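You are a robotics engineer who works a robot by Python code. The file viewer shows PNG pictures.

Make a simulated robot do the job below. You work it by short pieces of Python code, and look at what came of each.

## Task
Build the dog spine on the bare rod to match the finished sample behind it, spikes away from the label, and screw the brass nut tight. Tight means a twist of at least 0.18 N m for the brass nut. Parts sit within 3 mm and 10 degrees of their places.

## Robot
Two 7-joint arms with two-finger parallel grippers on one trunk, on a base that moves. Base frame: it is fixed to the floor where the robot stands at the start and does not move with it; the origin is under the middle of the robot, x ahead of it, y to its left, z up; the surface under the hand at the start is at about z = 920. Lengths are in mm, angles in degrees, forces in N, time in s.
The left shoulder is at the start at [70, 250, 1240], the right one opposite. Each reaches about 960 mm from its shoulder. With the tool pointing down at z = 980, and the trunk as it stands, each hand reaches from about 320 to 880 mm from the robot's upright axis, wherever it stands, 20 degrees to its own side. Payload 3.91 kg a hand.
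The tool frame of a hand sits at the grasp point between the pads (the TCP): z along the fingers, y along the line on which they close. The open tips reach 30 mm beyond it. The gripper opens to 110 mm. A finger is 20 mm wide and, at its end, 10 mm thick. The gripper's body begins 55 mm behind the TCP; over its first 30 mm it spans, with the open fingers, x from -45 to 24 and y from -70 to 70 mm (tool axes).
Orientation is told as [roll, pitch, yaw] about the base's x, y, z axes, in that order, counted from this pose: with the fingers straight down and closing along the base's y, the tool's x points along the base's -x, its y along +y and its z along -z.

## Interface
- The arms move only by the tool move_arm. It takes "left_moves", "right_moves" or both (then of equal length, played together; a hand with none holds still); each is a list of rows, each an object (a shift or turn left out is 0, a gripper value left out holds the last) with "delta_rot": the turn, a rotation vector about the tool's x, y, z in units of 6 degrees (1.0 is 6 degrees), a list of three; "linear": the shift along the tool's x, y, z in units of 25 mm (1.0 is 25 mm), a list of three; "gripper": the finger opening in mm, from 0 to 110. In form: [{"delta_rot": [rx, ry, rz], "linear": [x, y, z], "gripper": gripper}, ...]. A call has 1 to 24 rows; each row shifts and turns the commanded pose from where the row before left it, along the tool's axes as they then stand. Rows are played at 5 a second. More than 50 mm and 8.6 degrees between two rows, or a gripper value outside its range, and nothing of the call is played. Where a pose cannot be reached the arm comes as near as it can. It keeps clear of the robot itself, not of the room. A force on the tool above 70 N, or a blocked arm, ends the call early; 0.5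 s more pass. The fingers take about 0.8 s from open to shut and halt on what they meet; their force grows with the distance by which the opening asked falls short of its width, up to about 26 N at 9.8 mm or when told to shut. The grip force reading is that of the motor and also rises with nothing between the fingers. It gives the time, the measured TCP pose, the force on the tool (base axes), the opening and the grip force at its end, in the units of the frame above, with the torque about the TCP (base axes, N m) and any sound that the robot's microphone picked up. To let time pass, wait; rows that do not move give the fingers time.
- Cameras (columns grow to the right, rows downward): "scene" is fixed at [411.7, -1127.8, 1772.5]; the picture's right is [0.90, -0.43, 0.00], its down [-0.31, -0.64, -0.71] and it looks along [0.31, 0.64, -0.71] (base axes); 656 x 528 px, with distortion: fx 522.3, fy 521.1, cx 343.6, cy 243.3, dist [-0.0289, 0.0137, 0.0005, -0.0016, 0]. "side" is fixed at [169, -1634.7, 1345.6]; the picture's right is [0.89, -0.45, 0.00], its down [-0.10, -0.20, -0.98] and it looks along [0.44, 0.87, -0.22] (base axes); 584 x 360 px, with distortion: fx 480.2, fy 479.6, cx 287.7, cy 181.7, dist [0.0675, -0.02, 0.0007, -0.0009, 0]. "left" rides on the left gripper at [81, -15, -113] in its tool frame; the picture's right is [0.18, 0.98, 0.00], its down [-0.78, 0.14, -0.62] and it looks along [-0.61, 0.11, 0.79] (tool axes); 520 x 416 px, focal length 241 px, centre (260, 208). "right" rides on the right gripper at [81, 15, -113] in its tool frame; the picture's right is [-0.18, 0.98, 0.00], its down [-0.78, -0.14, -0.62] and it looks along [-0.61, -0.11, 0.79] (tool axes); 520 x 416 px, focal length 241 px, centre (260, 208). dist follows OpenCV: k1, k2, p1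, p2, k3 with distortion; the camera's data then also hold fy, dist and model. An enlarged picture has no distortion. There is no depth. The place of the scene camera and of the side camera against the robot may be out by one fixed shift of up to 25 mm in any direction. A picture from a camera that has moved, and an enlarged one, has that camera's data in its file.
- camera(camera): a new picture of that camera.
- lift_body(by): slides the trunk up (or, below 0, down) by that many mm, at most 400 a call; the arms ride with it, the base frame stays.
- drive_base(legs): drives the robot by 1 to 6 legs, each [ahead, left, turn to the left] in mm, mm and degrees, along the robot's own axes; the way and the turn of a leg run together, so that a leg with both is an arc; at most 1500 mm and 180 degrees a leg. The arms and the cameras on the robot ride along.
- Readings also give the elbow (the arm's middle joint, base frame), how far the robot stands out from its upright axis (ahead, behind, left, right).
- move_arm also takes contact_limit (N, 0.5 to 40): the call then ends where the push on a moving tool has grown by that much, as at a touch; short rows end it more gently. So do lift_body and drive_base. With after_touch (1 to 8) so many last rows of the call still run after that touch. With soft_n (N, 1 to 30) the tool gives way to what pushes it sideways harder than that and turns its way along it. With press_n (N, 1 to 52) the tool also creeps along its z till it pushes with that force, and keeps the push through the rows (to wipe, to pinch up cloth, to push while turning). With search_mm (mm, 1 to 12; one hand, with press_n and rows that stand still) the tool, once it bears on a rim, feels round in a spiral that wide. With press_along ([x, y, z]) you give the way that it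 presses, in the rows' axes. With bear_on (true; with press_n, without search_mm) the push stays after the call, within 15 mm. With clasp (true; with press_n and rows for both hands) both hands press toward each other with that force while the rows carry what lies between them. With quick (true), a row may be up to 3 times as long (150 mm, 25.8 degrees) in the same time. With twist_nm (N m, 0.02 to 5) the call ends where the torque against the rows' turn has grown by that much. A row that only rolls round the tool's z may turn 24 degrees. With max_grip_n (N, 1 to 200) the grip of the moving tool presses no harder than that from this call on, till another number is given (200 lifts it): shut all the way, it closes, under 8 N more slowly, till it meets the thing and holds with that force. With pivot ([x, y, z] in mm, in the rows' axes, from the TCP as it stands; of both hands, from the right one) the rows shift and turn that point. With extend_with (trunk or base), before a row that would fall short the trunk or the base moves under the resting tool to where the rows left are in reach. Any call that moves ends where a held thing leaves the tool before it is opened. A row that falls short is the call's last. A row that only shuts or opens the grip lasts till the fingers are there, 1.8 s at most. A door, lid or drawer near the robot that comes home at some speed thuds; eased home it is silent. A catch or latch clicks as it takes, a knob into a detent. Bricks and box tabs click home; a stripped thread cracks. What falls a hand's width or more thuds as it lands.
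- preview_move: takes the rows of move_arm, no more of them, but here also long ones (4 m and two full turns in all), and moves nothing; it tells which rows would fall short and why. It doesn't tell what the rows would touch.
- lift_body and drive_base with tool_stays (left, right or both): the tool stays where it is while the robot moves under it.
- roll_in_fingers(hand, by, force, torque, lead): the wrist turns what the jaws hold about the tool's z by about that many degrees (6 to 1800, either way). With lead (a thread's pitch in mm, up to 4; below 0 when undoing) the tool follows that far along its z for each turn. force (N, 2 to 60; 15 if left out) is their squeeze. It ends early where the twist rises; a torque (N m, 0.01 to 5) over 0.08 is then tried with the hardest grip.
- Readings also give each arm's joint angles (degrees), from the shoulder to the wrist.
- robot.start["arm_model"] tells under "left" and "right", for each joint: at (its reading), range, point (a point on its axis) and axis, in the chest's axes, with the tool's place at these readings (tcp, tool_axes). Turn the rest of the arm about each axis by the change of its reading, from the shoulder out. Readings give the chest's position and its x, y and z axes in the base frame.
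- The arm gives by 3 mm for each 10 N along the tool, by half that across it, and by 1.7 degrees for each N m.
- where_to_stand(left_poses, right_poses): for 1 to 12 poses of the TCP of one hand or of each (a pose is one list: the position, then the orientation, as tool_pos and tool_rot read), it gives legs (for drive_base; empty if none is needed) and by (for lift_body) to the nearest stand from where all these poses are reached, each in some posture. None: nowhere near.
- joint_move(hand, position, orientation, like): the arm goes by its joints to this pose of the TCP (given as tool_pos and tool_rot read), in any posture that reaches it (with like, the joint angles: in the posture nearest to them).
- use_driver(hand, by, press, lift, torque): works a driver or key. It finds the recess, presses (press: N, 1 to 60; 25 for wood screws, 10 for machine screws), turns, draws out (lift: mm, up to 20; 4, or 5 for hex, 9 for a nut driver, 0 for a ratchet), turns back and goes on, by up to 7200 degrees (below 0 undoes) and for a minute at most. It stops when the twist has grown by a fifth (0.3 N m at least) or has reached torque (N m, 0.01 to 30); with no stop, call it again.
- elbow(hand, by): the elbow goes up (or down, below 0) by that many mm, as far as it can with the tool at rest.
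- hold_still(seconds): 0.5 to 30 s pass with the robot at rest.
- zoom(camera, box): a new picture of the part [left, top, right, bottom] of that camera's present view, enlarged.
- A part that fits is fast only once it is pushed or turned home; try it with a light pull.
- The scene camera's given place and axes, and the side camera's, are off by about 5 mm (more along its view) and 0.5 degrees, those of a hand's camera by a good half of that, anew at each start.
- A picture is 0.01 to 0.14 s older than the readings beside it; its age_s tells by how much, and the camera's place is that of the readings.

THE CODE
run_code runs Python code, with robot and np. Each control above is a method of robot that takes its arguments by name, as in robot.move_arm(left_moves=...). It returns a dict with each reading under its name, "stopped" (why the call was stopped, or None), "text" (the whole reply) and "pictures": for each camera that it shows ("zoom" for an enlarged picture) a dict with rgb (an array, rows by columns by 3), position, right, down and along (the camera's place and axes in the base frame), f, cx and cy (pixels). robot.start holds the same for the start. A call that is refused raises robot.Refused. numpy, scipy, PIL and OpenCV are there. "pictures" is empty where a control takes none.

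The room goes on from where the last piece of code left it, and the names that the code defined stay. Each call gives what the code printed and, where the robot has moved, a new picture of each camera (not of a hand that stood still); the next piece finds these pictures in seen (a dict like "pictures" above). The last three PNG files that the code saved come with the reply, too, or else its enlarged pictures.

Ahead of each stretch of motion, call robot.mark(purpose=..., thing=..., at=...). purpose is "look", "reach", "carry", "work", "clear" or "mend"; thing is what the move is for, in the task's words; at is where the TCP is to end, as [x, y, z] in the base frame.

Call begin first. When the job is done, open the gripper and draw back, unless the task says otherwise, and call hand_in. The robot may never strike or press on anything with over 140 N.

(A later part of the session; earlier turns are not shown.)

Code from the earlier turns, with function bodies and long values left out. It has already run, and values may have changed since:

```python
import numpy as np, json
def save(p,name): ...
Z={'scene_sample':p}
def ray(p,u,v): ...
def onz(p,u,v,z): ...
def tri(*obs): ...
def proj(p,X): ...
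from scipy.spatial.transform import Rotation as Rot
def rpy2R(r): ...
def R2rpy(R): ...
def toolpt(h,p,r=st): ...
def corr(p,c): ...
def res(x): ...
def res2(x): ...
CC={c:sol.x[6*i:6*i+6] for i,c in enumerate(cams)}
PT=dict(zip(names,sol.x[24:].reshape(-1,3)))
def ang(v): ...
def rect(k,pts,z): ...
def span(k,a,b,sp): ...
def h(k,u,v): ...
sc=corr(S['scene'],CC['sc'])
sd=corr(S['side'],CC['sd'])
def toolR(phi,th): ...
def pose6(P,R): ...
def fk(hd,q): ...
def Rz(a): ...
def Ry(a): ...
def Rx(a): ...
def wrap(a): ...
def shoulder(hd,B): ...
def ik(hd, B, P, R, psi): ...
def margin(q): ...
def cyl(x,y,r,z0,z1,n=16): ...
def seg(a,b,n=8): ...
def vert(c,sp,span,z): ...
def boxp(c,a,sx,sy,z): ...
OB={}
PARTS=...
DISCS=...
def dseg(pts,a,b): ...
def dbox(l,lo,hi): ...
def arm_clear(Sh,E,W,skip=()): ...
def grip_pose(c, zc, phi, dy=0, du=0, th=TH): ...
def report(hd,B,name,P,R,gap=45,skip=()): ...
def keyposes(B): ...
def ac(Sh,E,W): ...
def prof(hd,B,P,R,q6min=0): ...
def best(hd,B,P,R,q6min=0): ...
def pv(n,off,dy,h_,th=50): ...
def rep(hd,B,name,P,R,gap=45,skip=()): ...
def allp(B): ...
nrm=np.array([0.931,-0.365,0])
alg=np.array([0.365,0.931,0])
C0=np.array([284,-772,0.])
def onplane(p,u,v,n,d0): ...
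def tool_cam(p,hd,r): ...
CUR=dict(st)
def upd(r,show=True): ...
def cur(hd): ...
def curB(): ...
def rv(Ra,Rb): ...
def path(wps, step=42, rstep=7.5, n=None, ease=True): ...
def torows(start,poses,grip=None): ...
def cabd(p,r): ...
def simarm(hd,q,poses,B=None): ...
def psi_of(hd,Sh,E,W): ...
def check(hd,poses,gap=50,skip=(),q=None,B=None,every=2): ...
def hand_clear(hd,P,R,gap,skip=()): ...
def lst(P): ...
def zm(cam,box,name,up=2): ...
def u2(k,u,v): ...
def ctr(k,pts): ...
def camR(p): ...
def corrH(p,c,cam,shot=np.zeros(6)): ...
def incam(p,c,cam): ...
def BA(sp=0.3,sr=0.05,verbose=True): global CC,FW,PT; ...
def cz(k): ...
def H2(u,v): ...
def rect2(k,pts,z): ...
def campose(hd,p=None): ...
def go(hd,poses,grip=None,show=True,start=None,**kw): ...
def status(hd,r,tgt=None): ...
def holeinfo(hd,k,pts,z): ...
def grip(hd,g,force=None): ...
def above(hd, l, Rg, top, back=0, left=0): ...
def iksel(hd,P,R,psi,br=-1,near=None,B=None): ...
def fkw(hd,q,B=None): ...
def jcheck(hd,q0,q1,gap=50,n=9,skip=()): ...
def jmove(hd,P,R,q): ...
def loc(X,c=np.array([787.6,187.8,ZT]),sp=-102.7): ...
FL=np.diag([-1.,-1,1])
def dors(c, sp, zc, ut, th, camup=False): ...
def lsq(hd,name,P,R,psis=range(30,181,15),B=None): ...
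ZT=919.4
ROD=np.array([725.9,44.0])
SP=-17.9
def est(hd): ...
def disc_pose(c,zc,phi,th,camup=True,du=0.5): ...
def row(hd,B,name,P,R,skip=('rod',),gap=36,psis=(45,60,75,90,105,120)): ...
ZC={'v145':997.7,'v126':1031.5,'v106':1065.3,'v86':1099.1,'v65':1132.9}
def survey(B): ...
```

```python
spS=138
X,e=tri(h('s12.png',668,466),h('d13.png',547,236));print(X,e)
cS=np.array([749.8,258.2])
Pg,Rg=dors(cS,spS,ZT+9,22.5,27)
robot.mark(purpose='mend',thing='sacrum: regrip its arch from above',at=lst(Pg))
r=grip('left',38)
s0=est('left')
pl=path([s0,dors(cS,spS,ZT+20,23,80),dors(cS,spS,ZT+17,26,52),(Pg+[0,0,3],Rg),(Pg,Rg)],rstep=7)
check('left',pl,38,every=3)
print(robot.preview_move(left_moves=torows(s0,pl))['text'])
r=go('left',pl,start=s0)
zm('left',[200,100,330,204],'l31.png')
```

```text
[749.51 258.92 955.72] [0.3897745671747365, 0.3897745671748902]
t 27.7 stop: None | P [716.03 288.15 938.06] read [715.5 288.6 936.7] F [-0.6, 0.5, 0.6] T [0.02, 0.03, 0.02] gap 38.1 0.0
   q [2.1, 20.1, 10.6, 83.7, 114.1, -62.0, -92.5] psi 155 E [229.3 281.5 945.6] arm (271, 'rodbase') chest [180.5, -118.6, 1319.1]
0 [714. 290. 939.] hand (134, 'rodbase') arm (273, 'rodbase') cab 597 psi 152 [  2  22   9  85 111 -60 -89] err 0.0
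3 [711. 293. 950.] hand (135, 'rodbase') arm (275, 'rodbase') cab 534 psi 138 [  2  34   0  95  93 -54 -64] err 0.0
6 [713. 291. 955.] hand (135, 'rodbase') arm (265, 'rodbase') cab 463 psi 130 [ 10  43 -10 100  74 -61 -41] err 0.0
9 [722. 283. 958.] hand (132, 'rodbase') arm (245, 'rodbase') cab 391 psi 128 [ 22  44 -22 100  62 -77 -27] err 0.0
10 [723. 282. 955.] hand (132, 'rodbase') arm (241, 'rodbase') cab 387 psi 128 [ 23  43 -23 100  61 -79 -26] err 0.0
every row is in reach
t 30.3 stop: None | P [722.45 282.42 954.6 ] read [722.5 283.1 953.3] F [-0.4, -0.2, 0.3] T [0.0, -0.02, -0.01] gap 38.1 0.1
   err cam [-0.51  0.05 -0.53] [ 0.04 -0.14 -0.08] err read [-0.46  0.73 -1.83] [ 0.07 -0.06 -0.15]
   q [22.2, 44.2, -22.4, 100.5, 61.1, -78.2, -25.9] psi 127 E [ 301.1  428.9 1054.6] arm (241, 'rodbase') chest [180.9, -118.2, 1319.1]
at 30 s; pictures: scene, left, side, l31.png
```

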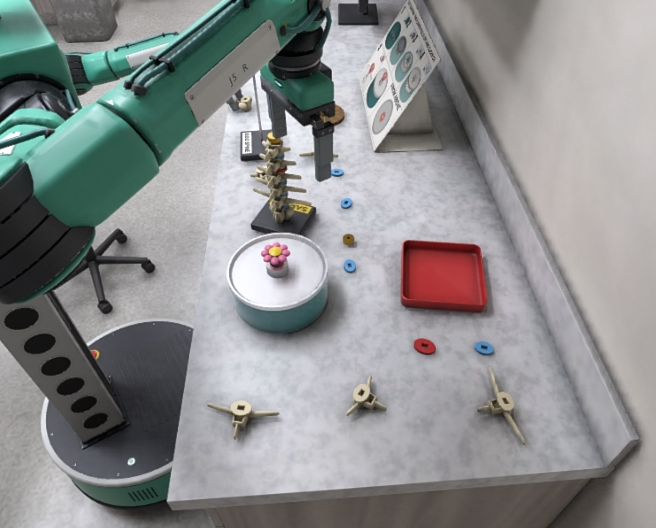

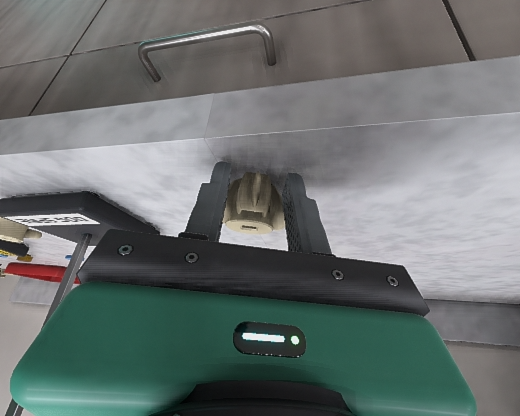

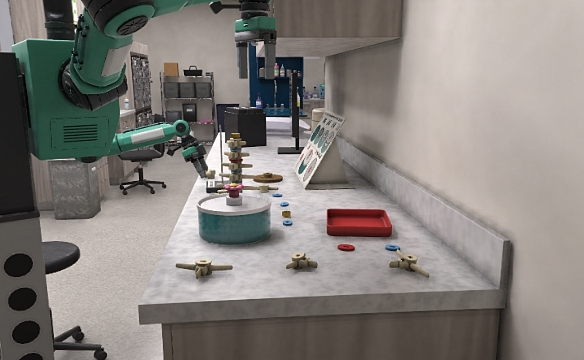

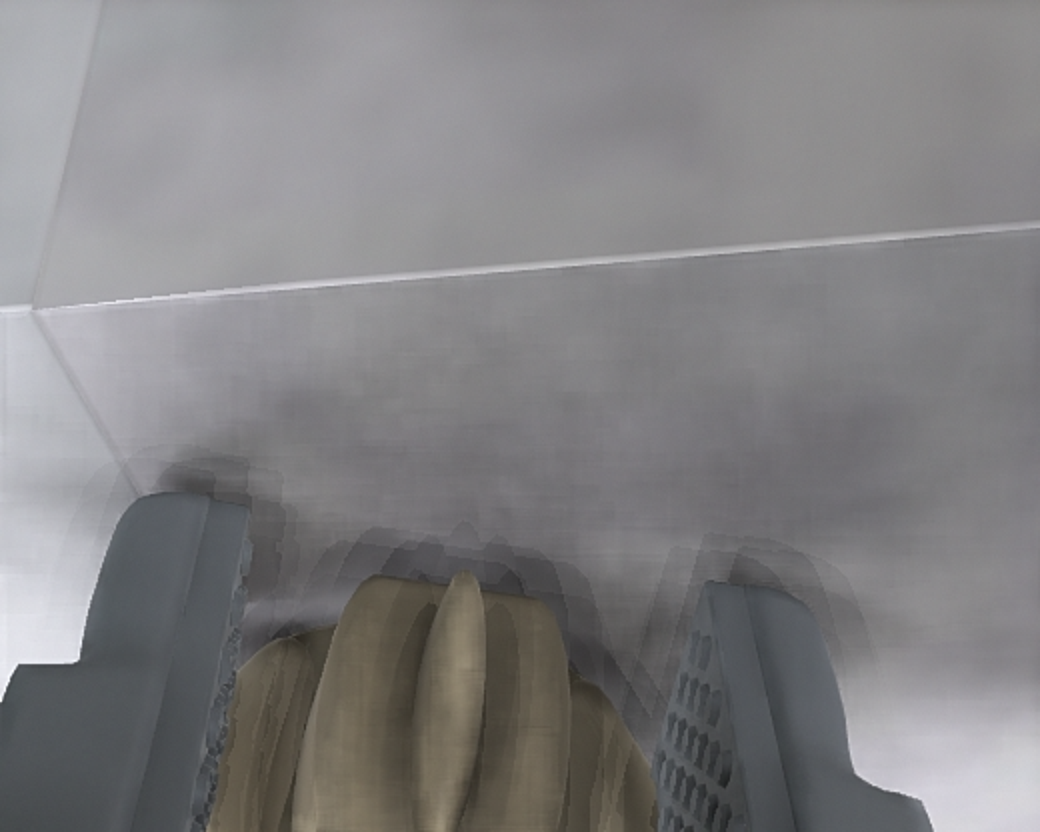

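```python
BOXH=[190,150,320,254]
zm('left',BOXH,'l32.png')
r=grip('left',0,22)
r=go('left',[(Pg+[0,0,3],Rg),(Pg+[0,0,5],Rg)],start=(Pg,Rg))
zm('left',BOXH,'l33.png');zm('side',[165,150,262,210],'d15.png')
```

```text
t 31.5 stop: None | P [723.65 282.64 955.43] read [722.5 282.7 952.9] F [-0.8, 0.4, 0.2] T [0.0, 0.02, -0.02] gap 21.6 20.2
   q [22.0, 44.2, -22.3, 100.6, 61.2, -78.0, -26.0] psi 127 E [ 302.6  427.  1053.5] arm (242, 'rodbase') chest [181.0, -118.2, 1319.0]
t 32.5 stop: None | P [721.26 281.48 958.85] read [722.4 283.4 959.1] F [0.7, -0.1, -0.7] T [-0.02, -0.04, 0.04] gap 21.6 20.3
   err cam [-1.7  -0.89 -1.28] [-0.13 -0.33 -0.17] err read [-0.56  1.03 -1.03] [-0.07 -0.34 -0.01]
   q [22.2, 44.4, -22.2, 101.0, 61.4, -78.4, -25.7] psi 127 E [ 300.1  430.2 1053.2] arm (243, 'rodbase') chest [180.9, -118.2, 1319.1]
at 33 s; pictures: scene, left, side, l32.png, l33.png, d15.png
```

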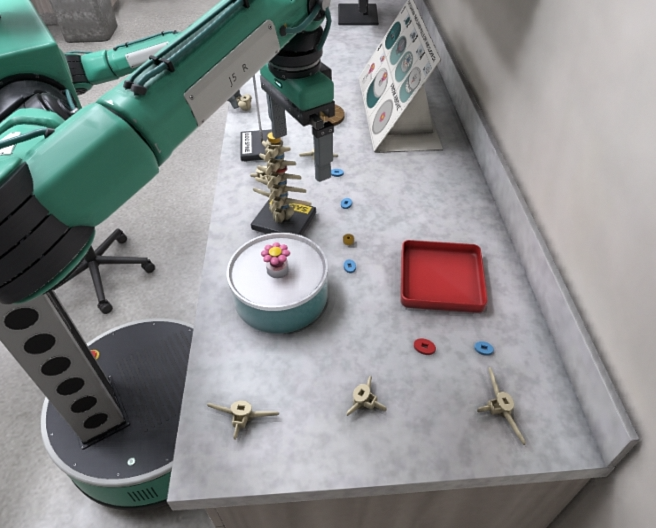

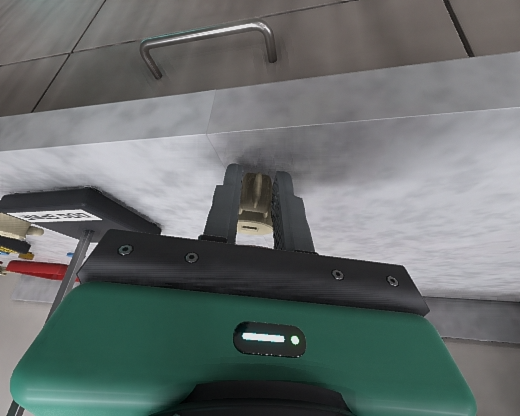

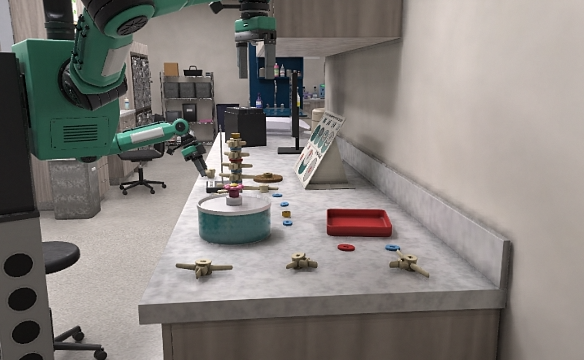

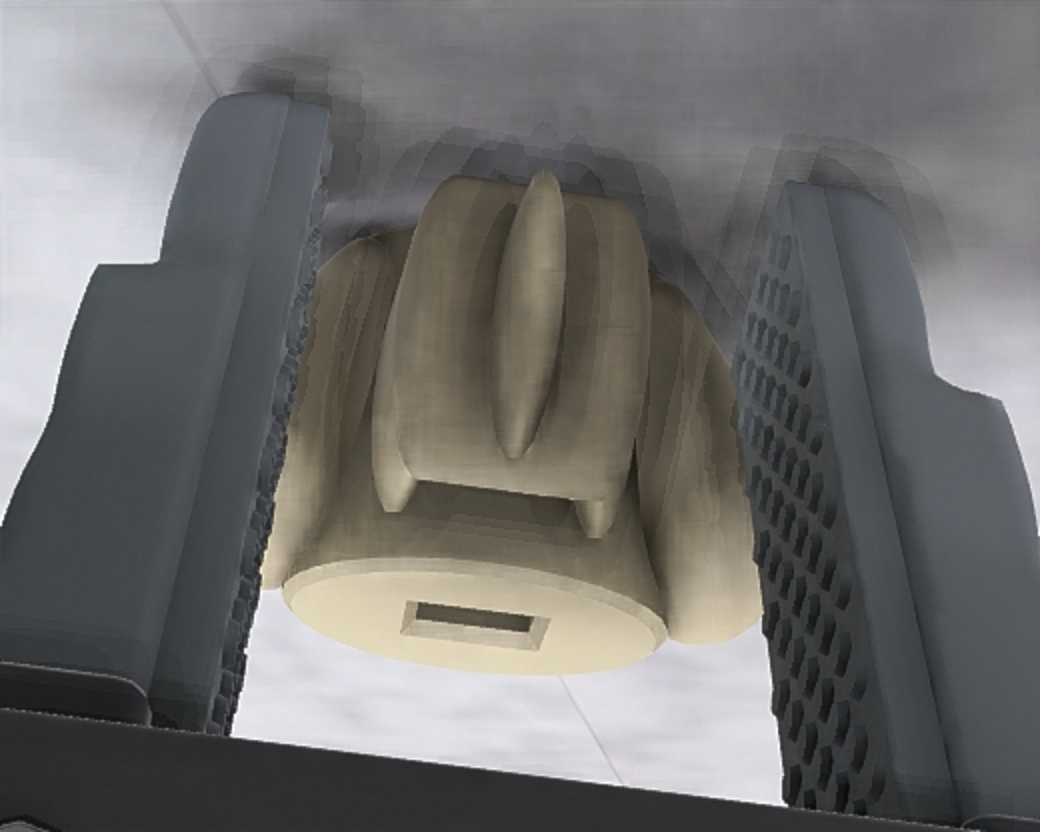

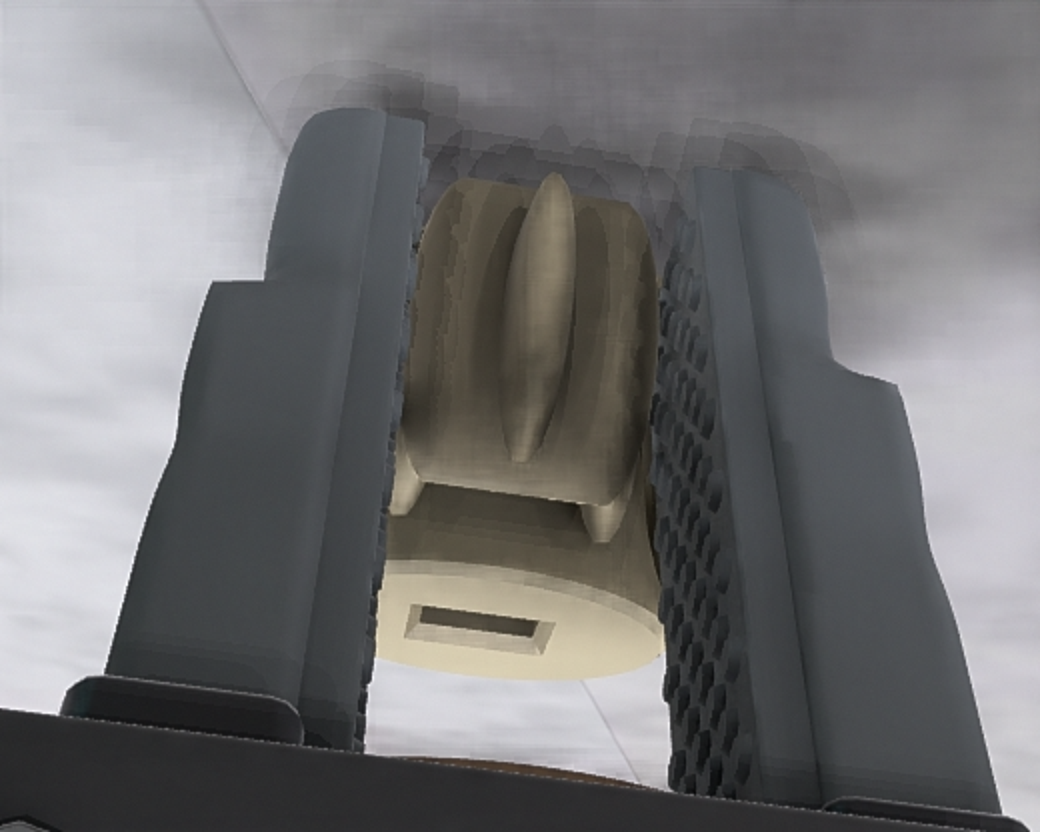

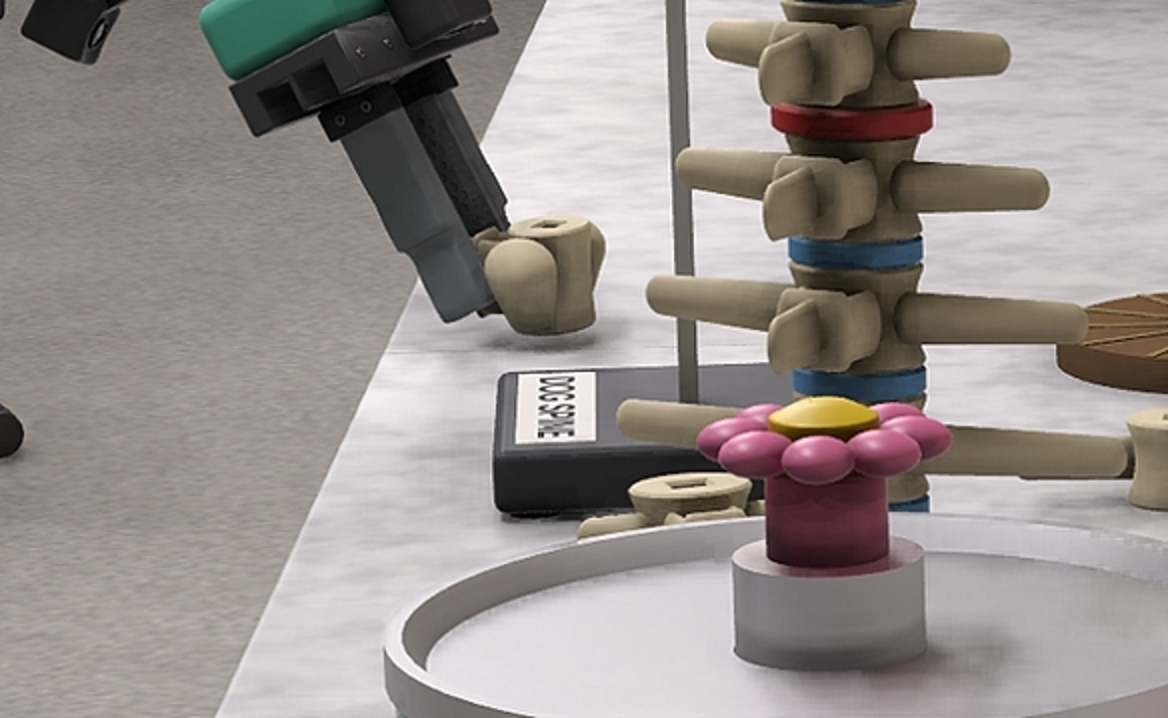

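```python
Pgr=np.array([722.6,282.7,954.1]);Rgr=Rot.from_rotvec([0,-0.2,-0.1],degrees=True).as_matrix()@Rg
print('expected',Rgr.T@(np.array([749.7,258.5,955.6])-Pgr))
def hole_tool(hd,k,pts,up,size=(13.12,9.12)):
    # hole rectangle in the tool frame; 'up' is the part's axis in the tool frame; depth from the known size
    c='L' if hd=='left' else 'R';cam=incam(Z[k],CC[c],c);up=np.array(up);e1=np.array([0,1.,0]);e2=np.cross(up,e1)
    def at(d): return np.array([onplane(cam,*H2(u,v),up,d) for u,v in pts])
    def dims(d):
        P=at(d);a=(P[1]-P[0]+P[2]-P[3])/2;b=(P[3]-P[0]+P[2]-P[1])/2;return P.mean(0),a,b
    return dims
up_t=Rgr.T@[0,0,1];f_=hole_tool('left','l33.png',[(411,603),(556,622),(544,654),(403,638)],up_t)
for d in (0.5,1.5,2.5):
    c,a,b=f_(d);print(d,c,np.linalg.norm(a).round(2),np.linalg.norm(b).round(2),a/np.linalg.norm(a))
lsac=f_(1.5)[0]
NB=(215,-35,5,1319)
upP=Pg+[-5,0,200]
pl=path([(Pg+[0,0,5],Rg),(upP,Rg)]);qa=check('left',pl,22,every=5)
def over(l,R,top,dxy=(0,0)): return np.array([ROD[0]+dxy[0],ROD[1]+dxy[1],top])-R@l,R
Rrod=Rz(SP-138)@Rgr
tgt=over(lsac,Rrod,1160+36+22)
qb=iksel('left',*tgt,62,B=NB,near=[100,10,-110,80,120,-100,-140])
CURsave=dict(CUR);CUR['chest position']=[217,-35,1319];CUR['robot x, y, heading']=[215,-35,5]
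jcheck('left',qa,qb,22)
DISCS['b1']=(tuple(PT['b1'][:2]),-42)
Pb,Rb=disc_pose(PT['b1'],ZT+1,-42,35,False)
qv=iksel('right',Pb+[0,0,60],Rb,70,near=[61,73,-85,66,59,-43,59]);jcheck('right',CUR['right_joint angles'],qv,110)
CUR.update(CURsave)
```

```text
expected [-33.01   0.22  15.24]
0.5 [-35.23   0.27  17.5 ] 13.44 9.23 [ 0.03  1.   -0.01]
1.5 [-33.28   0.05  15.38] 13.22 9.08 [ 0.03  1.   -0.01]
2.5 [-31.33  -0.18  13.26] 13.01 8.93 [ 0.03  1.   -0.01]
0 [722. 282. 983.] hand (140, 'rodbase') arm (252, 'rod') cab 367 psi 128 [ 25  44 -23 102  62 -81 -24] err 0.0
5 [ 718.  282. 1155.] hand (204, 'rod') arm (294, 'rod') cab 276 psi 133 [ 41  46 -19 108  72 -99 -15] err 0.0
from [ 41.  46. -19. 108.  72. -99. -15.] to [ 112.    9. -113.   78.  132.  -99. -143.]
0.00 [ 775.  336. 1155.] W [ 714.  397. 1324.] E [ 433.  523. 1118.] z [ 0.32 -0.32 -0.89] xup -0.45 hand (262, 'rod') arm (338, 'rod') cab 244
0.12 [ 786.  257. 1157.] W [ 753.  337. 1326.] E [ 481.  501. 1134.] z [ 0.17 -0.42 -0.89] xup -0.45 hand (188, 'rod') arm (286, 'rod') cab 191
0.25 [ 785.  185. 1163.] W [ 783.  271. 1333.] E [ 527.  476. 1161.] z [ 0.01 -0.45 -0.89] xup -0.45 hand (125, 'rod') arm (239, 'rod') cab 143
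0.38 [ 777.  125. 1171.] W [ 803.  204. 1341.] E [ 567.  450. 1197.] z [-0.13 -0.42 -0.9 ] xup -0.43 hand (74, 'rod') arm (202, 'rod') cab 104
0.50 [ 766.   79. 1177.] W [ 815.  142. 1350.] E [ 599.  422. 1241.] z [-0.26 -0.33 -0.91] xup -0.41 hand (33, 'rod') arm (177, 'rod') cab 73
0.62 [ 755.   48. 1183.] W [ 822.   88. 1356.] E [ 622.  393. 1292.] z [-0.35 -0.21 -0.91] xup -0.4 hand (8, 'rod') arm (165, 'rod') cab 52
0.75 [ 750.   31. 1189.] W [ 827.   47. 1362.] E [ 635.  363. 1347.] z [-0.4  -0.08 -0.91] xup -0.41 hand (5, 'rod') arm (167, 'rod') cab 36
0.88 [ 753.   28. 1200.] W [ 834.   20. 1371.] E [ 637.  332. 1404.] z [-0.43  0.04 -0.9 ] xup -0.43 hand (18, 'rod') arm (179, 'rod') cab 21
1.00 [ 763.   35. 1219.] W [ 845.    9. 1388.] E [ 627.  300. 1460.] z [-0.43  0.14 -0.89] xup -0.45 hand (40, 'rod') arm (202, 'rod') cab 2
from [  26.  111.   -3.  114.  118. -102.   22.] to [  88.   76. -112.   71.   65.  -44.   60.]
0.00 [ 620. -502. 1361.] W [ 619. -502. 1551.] E [ 292. -651. 1460.] z [ 0.  0. -1.] xup -0.0 hand (230, 'sample') arm (312, 'sample') cab 230
0.12 [ 659. -550. 1319.] W [ 640. -563. 1507.] E [ 293. -662. 1424.] z [ 0.1   0.07 -0.99] xup -0.09 hand (236, 'sample') arm (312, 'sample') cab 278
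0.25 [ 695. -594. 1267.] W [ 661. -611. 1453.] E [ 301. -670. 1390.] z [ 0.18  0.09 -0.98] xup -0.14 hand (216, 'flower') arm (312, 'sample') cab 315
0.38 [ 729. -631. 1208.] W [ 684. -644. 1392.] E [ 317. -674. 1359.] z [ 0.24  0.07 -0.97] xup -0.17 hand (207, 'flower') arm (304, 'flower') cab 341
0.50 [ 761. -660. 1149.] W [ 709. -663. 1332.] E [ 338. -675. 1334.] z [ 0.28  0.02 -0.96] xup -0.21 hand (177, 'tray') arm (266, 'flower') cab 362
0.62 [ 791. -683. 1095.] W [ 733. -671. 1275.] E [ 364. -672. 1316.] z [ 0.31 -0.06 -0.95] xup -0.27 hand (122, 'tray') arm (233, 'flower') cab 379
0.75 [ 819. -703. 1051.] W [ 756. -672. 1227.] E [ 393. -666. 1306.] z [ 0.34 -0.16 -0.93] xup -0.36 hand (77, 'tray') arm (208, 'flower') cab 393
0.88 [ 848. -723. 1023.] W [ 777. -671. 1191.] E [ 424. -658. 1303.] z [ 0.38 -0.27 -0.89] xup -0.46 hand (46, 'tray') arm (193, 'flower') cab 404
1.00 [ 877. -747. 1015.] W [ 795. -673. 1170.] E [ 453. -648. 1310.] z [ 0.43 -0.39 -0.82] xup -0.58 hand (38, 'tray') arm (175, 'tray') cab 413
at 33 s; pictures: none, as the robot has not moved
```

```python
print('wall',[((onz(sc,638,441,z)-C0)@nrm).round() for z in (1010,1020,1030)], (tri((sc,638,441),(sd,511,241))[0]-C0)@nrm)
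def cabd(p,r):
    v=p-C0;d1=np.linalg.norm(np.maximum([280-v@nrm,670-v@alg,1444-p[2]],0))
    d2=np.linalg.norm(np.maximum([245-v@nrm,1020-v@alg,1455-p[2]],0));return min(d1,d2)-r
def jcheck(hd,q0,q1,gap=50,n=9,skip=(),B=None,held=None):
    print('from',np.round(q0),'to',np.round(q1))
    for t in np.linspace(0,1,n):
        P,R,Sh,E,W=fkw(hd,(1-t)*np.array(q0)+t*np.array(q1),B)
        cab=min(cabd(W,52),cabd(E,62),cabd((E+W)/2,48),cabd(P+R@[88,0,-122],35))
        s=''
        if held is not None:
            c=P+R@held[0];d={k:np.linalg.norm(p-c,axis=1).min()-held[1] for k,p in OB.items() if k not in skip};k=min(d,key=d.get);s=f'part {c.round(0)} {d[k]:.0f} {k}'
        print(f'{t:.2f}',P.round(0),'hand',hand_clear(hd,P,R,gap,skip),'arm',arm_clear(Sh,E,W),'cab',round(cab),'tilt',round(np.degrees(np.arccos(-R[2,2]))),s)
upP=Pg+[-5,0,250]
pl=path([(Pg+[0,0,5],Rg),(upP,Rg)]);qa=check('left',pl,22,every=9)
tgt=over(lsac,Rrod,1160+36+14,-30*nrm[:2]+62*alg[:2])
qb=iksel('left',*tgt,62,B=NB,near=[100,10,-110,80,120,-100,-140])
jcheck('left',qa,qb,22,B=NB,held=(lsac-18*up_t,32))
```

```text
wall [np.float64(709.0), np.float64(703.0), np.float64(696.0)] 706.8302637245516
0 [723. 282. 980.] hand (139, 'rodbase') arm (252, 'rod') cab 372 psi 128 [ 25  44 -23 102  62 -81 -24] err 0.0
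7 [ 718.  282. 1205.] hand (205, 'rod') arm (321, 'rod') cab 259 psi 135 [  47   46  -19  107   74 -104  -12] err 0.0
from [  47.   46.  -19.  107.   74. -104.  -12.] to [ 113.   17. -116.   84.  130.  -98. -146.]
0.00 [ 773.  336. 1205.] hand (262, 'rod') arm (361, 'rod') cab 233 tilt 27 part [ 799.  310. 1188.] 245 rod
0.12 [ 781.  264. 1204.] hand (196, 'rod') arm (313, 'rod') cab 182 tilt 25 part [ 793.  230. 1186.] 168 rod
0.25 [ 778.  201. 1204.] hand (142, 'rod') arm (270, 'rod') cab 138 tilt 24 part [ 777.  166. 1185.] 102 rod
0.38 [ 770.  150. 1203.] hand (96, 'rod') arm (234, 'rod') cab 104 tilt 21 part [ 755.  118. 1183.] 51 rod
0.50 [ 759.  112. 1200.] hand (53, 'rod') arm (207, 'rod') cab 79 tilt 20 part [ 734.   89. 1179.] 18 rod
0.62 [ 750.   90. 1197.] hand (25, 'rod') arm (190, 'rod') cab 63 tilt 20 part [ 719.   76. 1176.] 5 rod
0.75 [ 745.   81. 1196.] hand (15, 'rod') arm (183, 'rod') cab 56 tilt 22 part [ 711.   78. 1176.] 8 rod
0.88 [ 747.   87. 1199.] hand (23, 'rod') arm (184, 'rod') cab 51 tilt 24 part [ 712.   92. 1181.] 22 rod
1.00 [ 756.  104. 1210.] hand (45, 'rod') arm (197, 'rod') cab 37 tilt 27 part [ 721.  115. 1194.] 47 rod
at 33 s; pictures: none, as the robot has not moved
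```

```python
tgt=over(lsac,Rrod,1160+36+14,-20*nrm[:2]+105*alg[:2])
qb=iksel('left',*tgt,62,B=NB,near=[100,10,-110,80,120,-100,-140])
jcheck('left',qa,qb,22,B=NB,held=(lsac-18*up_t,32),n=7)
robot.mark(purpose='carry',thing='sacrum onto the bare rod',at=lst(over(lsac,Rrod,977.7)[0]))
pl=path([(Pg+[0,0,5],Rg),(upP,Rg)],step=32)
r=go('left',pl,start=(Pg+[0,0,5],Rg))
def drive_to(x,y,hdg):
    b=CUR['robot x, y, heading'];d=Rz(b[2]).T@[x-b[0],y-b[1],0];a=np.radians(hdg-b[2])
    A=np.eye(2) if abs(a)<1e-4 else np.array([[np.sin(a),-(1-np.cos(a))],[1-np.cos(a),np.sin(a)]])/a
    leg=np.linalg.solve(A,d[:2]);return upd(robot.drive_base(legs=[[float(leg[0]),float(leg[1]),float(hdg-b[2])]]))
if r['stopped'] is None: r=drive_to(213,-35,5)
if r['stopped'] is None: r=jmove('left',*tgt,qb)
if r['stopped'] is None:
    robot.mark(purpose='reach',thing='first blue disc',at=lst(Pb+[0,0,70]))
    qv=iksel('right',Pb+[0,0,70],Rb,70,near=[61,73,-85,66,59,-43,59])
    r=jmove('right',Pb+[0,0,70],Rb,qv)
```

```text
from [  47.   46.  -19.  107.   74. -104.  -12.] to [ 113.   19. -117.   80.  128. -100. -151.]
0.00 [ 773.  336. 1205.] hand (262, 'rod') arm (361, 'rod') cab 233 tilt 27 part [ 799.  310. 1188.] 245 rod
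0.17 [ 783.  248. 1200.] hand (183, 'rod') arm (299, 'rod') cab 166 tilt 24 part [ 791.  213. 1181.] 151 rod
0.33 [ 779.  178. 1195.] hand (125, 'rod') arm (248, 'rod') cab 114 tilt 21 part [ 768.  145. 1175.] 78 rod
0.50 [ 770.  131. 1191.] hand (72, 'rod') arm (211, 'rod') cab 80 tilt 19 part [ 745.  108. 1169.] 36 rod
0.67 [ 764.  110. 1187.] hand (45, 'rod') arm (192, 'rod') cab 61 tilt 20 part [ 731.  100. 1167.] 25 rod
0.83 [ 767.  114. 1191.] hand (50, 'rod') arm (193, 'rod') cab 48 tilt 24 part [ 732.  117. 1173.] 42 rod
1.00 [ 781.  140. 1210.] hand (86, 'rod') arm (216, 'rod') cab 29 tilt 27 part [ 746.  151. 1194.] 82 rod
t 34.7 stop: None | P [ 717.24  285.   1205.14] read [ 717.3  285.6 1204.1] F [0.3, 0.4, -0.8] T [-0.01, 0.0, 0.0] gap 21.6 20.4
   err cam [-0.72  2.63  0.01] [-0.08 -0.31 -0.08] err read [-0.66  3.23 -1.03] [-0.07 -0.34 -0.01]
   q [47.5, 49.6, -21.1, 108.4, 77.4, -101.2, -11.5] psi 131 E [ 374.7  463.4 1152.3] arm (323, 'rod') chest [182.0, -118.9, 1317.5]
t 36.5 stopped: None
  left [770.0, 338.1, 1204.3] [-0.1, -27.3, -45.1] F [0.4, -0.2, 1.0] T [0.02, 0.0, 0.01] gap 21.6 19.7 q [47.4, 49.6, -21.0, 108.4, 77.5, -101.2, -11.4] E [441.9, 536.3, 1151.9]
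  right [620.9, -505.9, 1355.3] [0.1, 0.2, 4.9] F [-0.2, 0.4, -0.1] T [0.0, -0.03, 0.0] gap 110.1 0.1 q [25.6, 111.5, -2.8, 114.5, 118.4, -102.6, 22.3] E [286.9, -654.5, 1457.8]
   robot x, y, heading: [213.2, -32.9, 5.0] | chest position: [215.0, -35.9, 1316.9]
t 40.4 stop: None | P [ 779.62  136.87 1210.05] read [ 780.   137.9 1208.1] F [0.2, -0.3, -0.2] T [-0.03, -0.03, 0.01] gap 21.6 20.4
   err cam [-0.83 -0.9   1.55] [-0.03  0.1  -0.  ] err read [-0.45  0.12 -0.4 ] [0.01 0.16 0.09]
   q [109.2, 21.7, -110.4, 81.2, 124.2, -103.5, -147.8] psi 69 E [ 609.2  379.  1432.7] arm (214, 'rod') chest [216.3, -36.9, 1314.9]
t 44.8 stop: None | P [ 875.63 -748.62 1020.34] read [ 875.6 -747.9 1020.6] F [0.2, -0.5, 0.6] T [-0.02, 0.02, 0.02] gap 110.1 0.0
   err cam [-0.17 -0.05 -0.37] [0.23 0.17 0.14] err read [-0.2   0.67 -0.11] [0.2  0.22 0.2 ]
   q [87.9, 77.2, -109.2, 73.2, 64.3, -46.7, 59.3] psi 72 E [ 441.6 -655.1 1308.2] arm (182, 'tray') chest [217.0, -38.0, 1316.9]
at 45 s; pictures: scene, right, left, side
```

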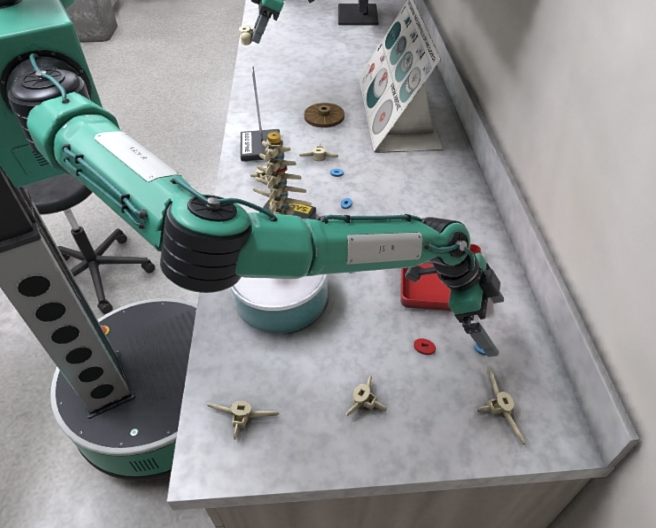

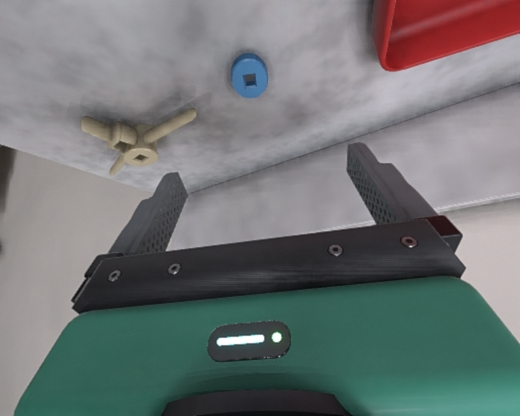

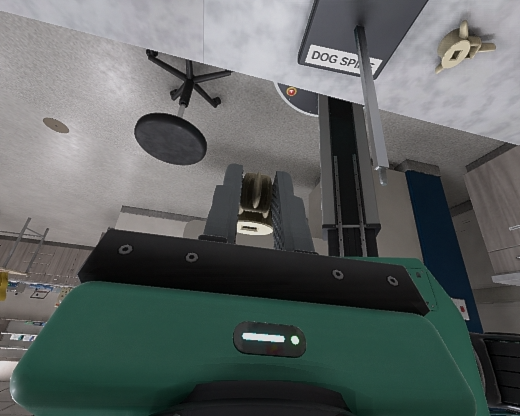

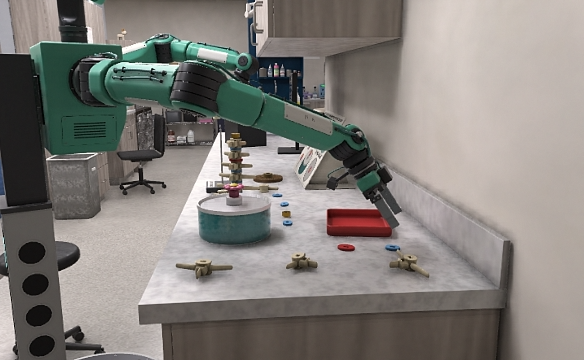

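```python
zm('left',[335,130,422,200],'l34.png');zm('left',BOXH,'l35.png');zm('scene',[200,0,309,88],'s13.png')
```

```text
at 45 s; pictures: l34.png, l35.png, s13.png
```

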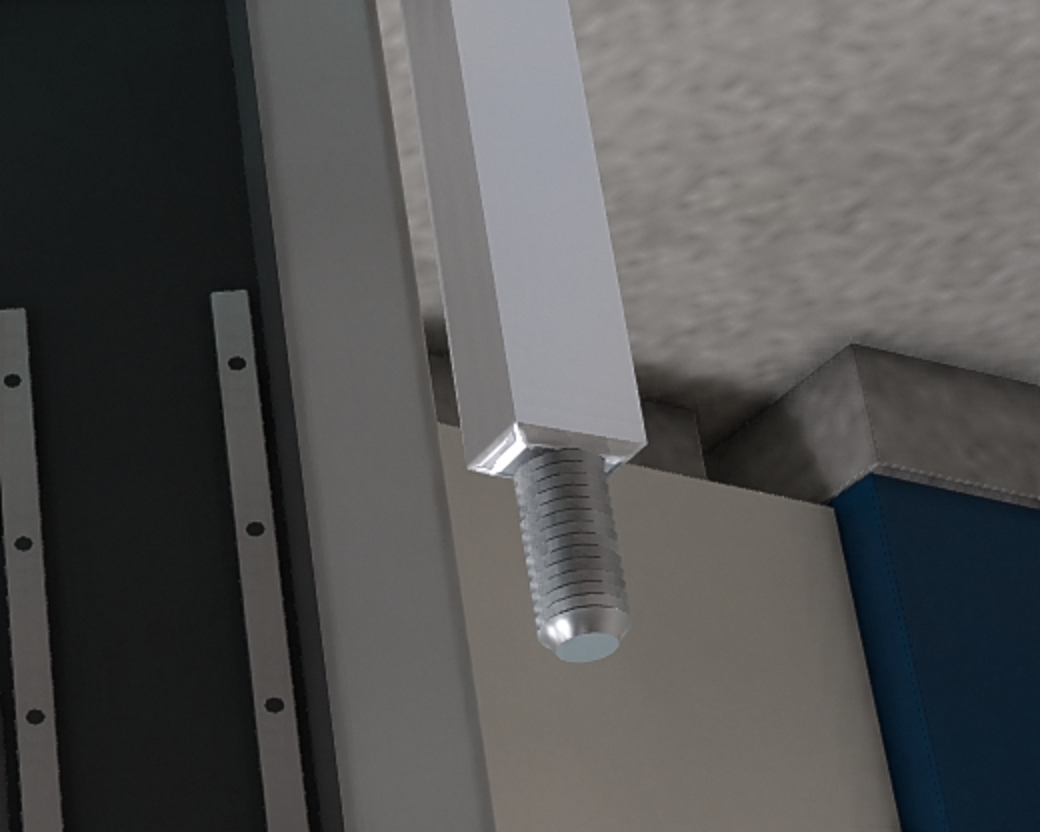

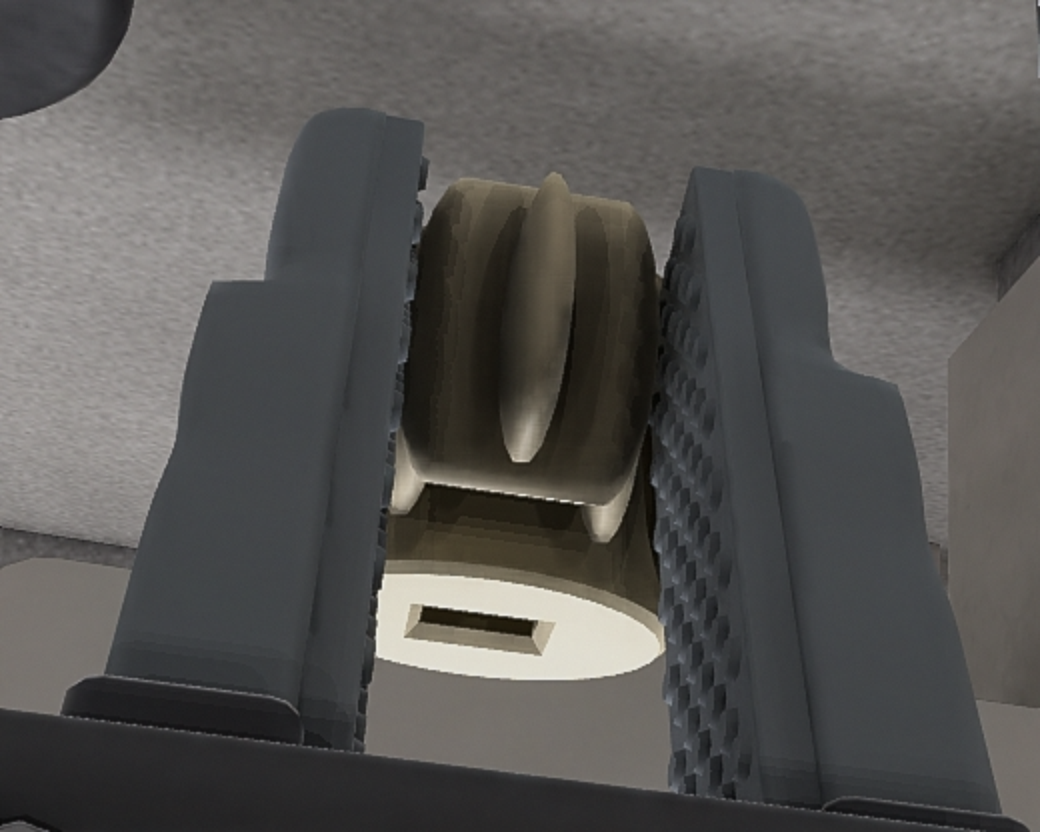

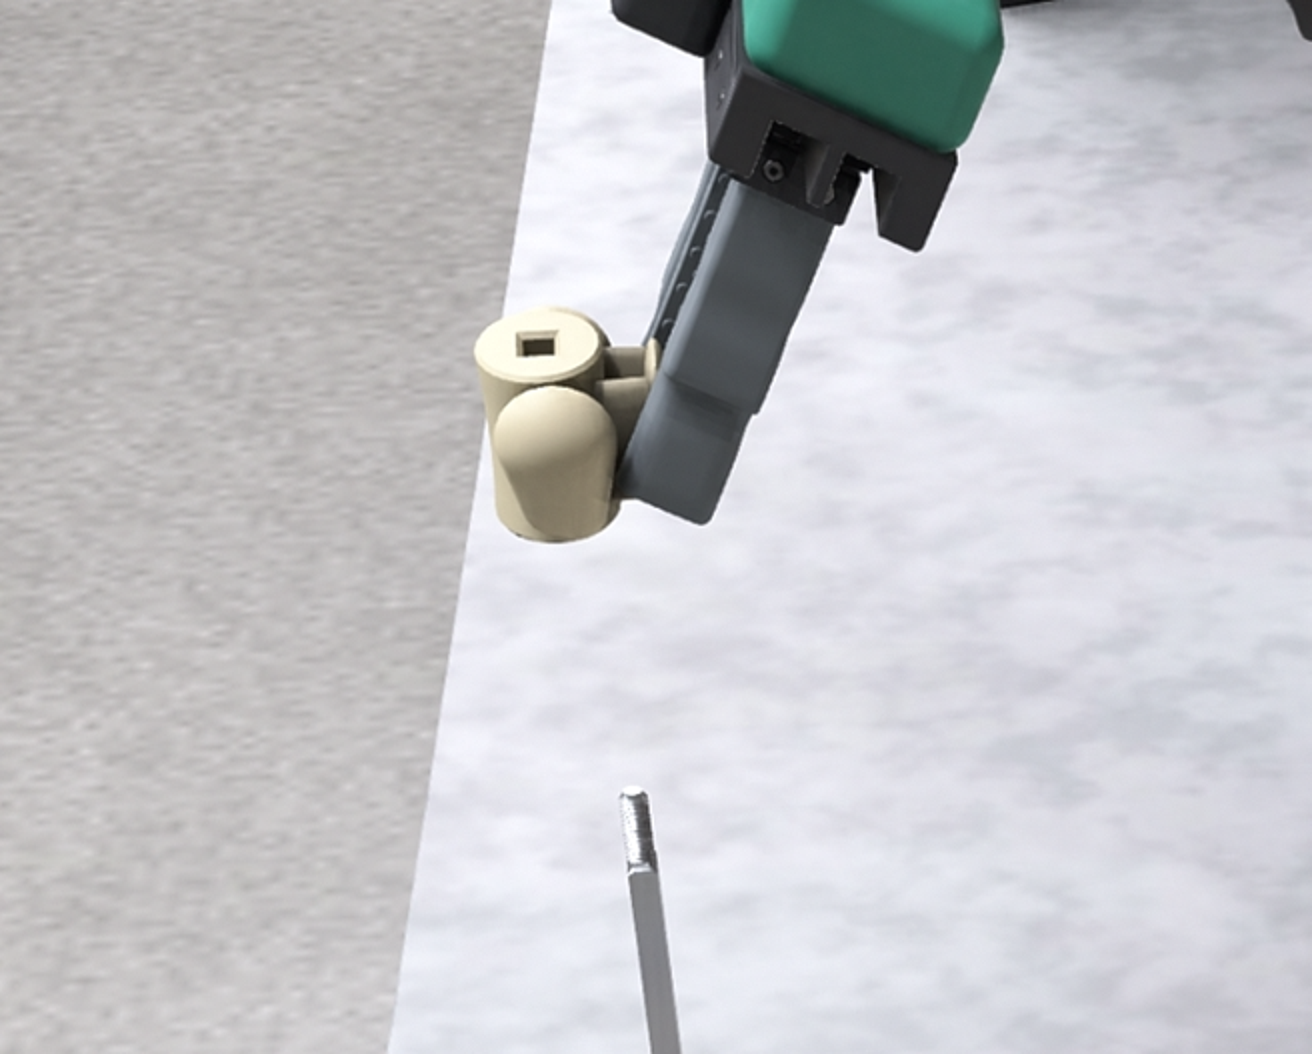

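```python
zm('left',[295,10,395,90],'l36.png');zm('right',[206,40,293,110],'r20.png');zm('right',[75,85,205,189],'r21.png')
```

```text
at 45 s; pictures: l36.png, r20.png, r21.png
```

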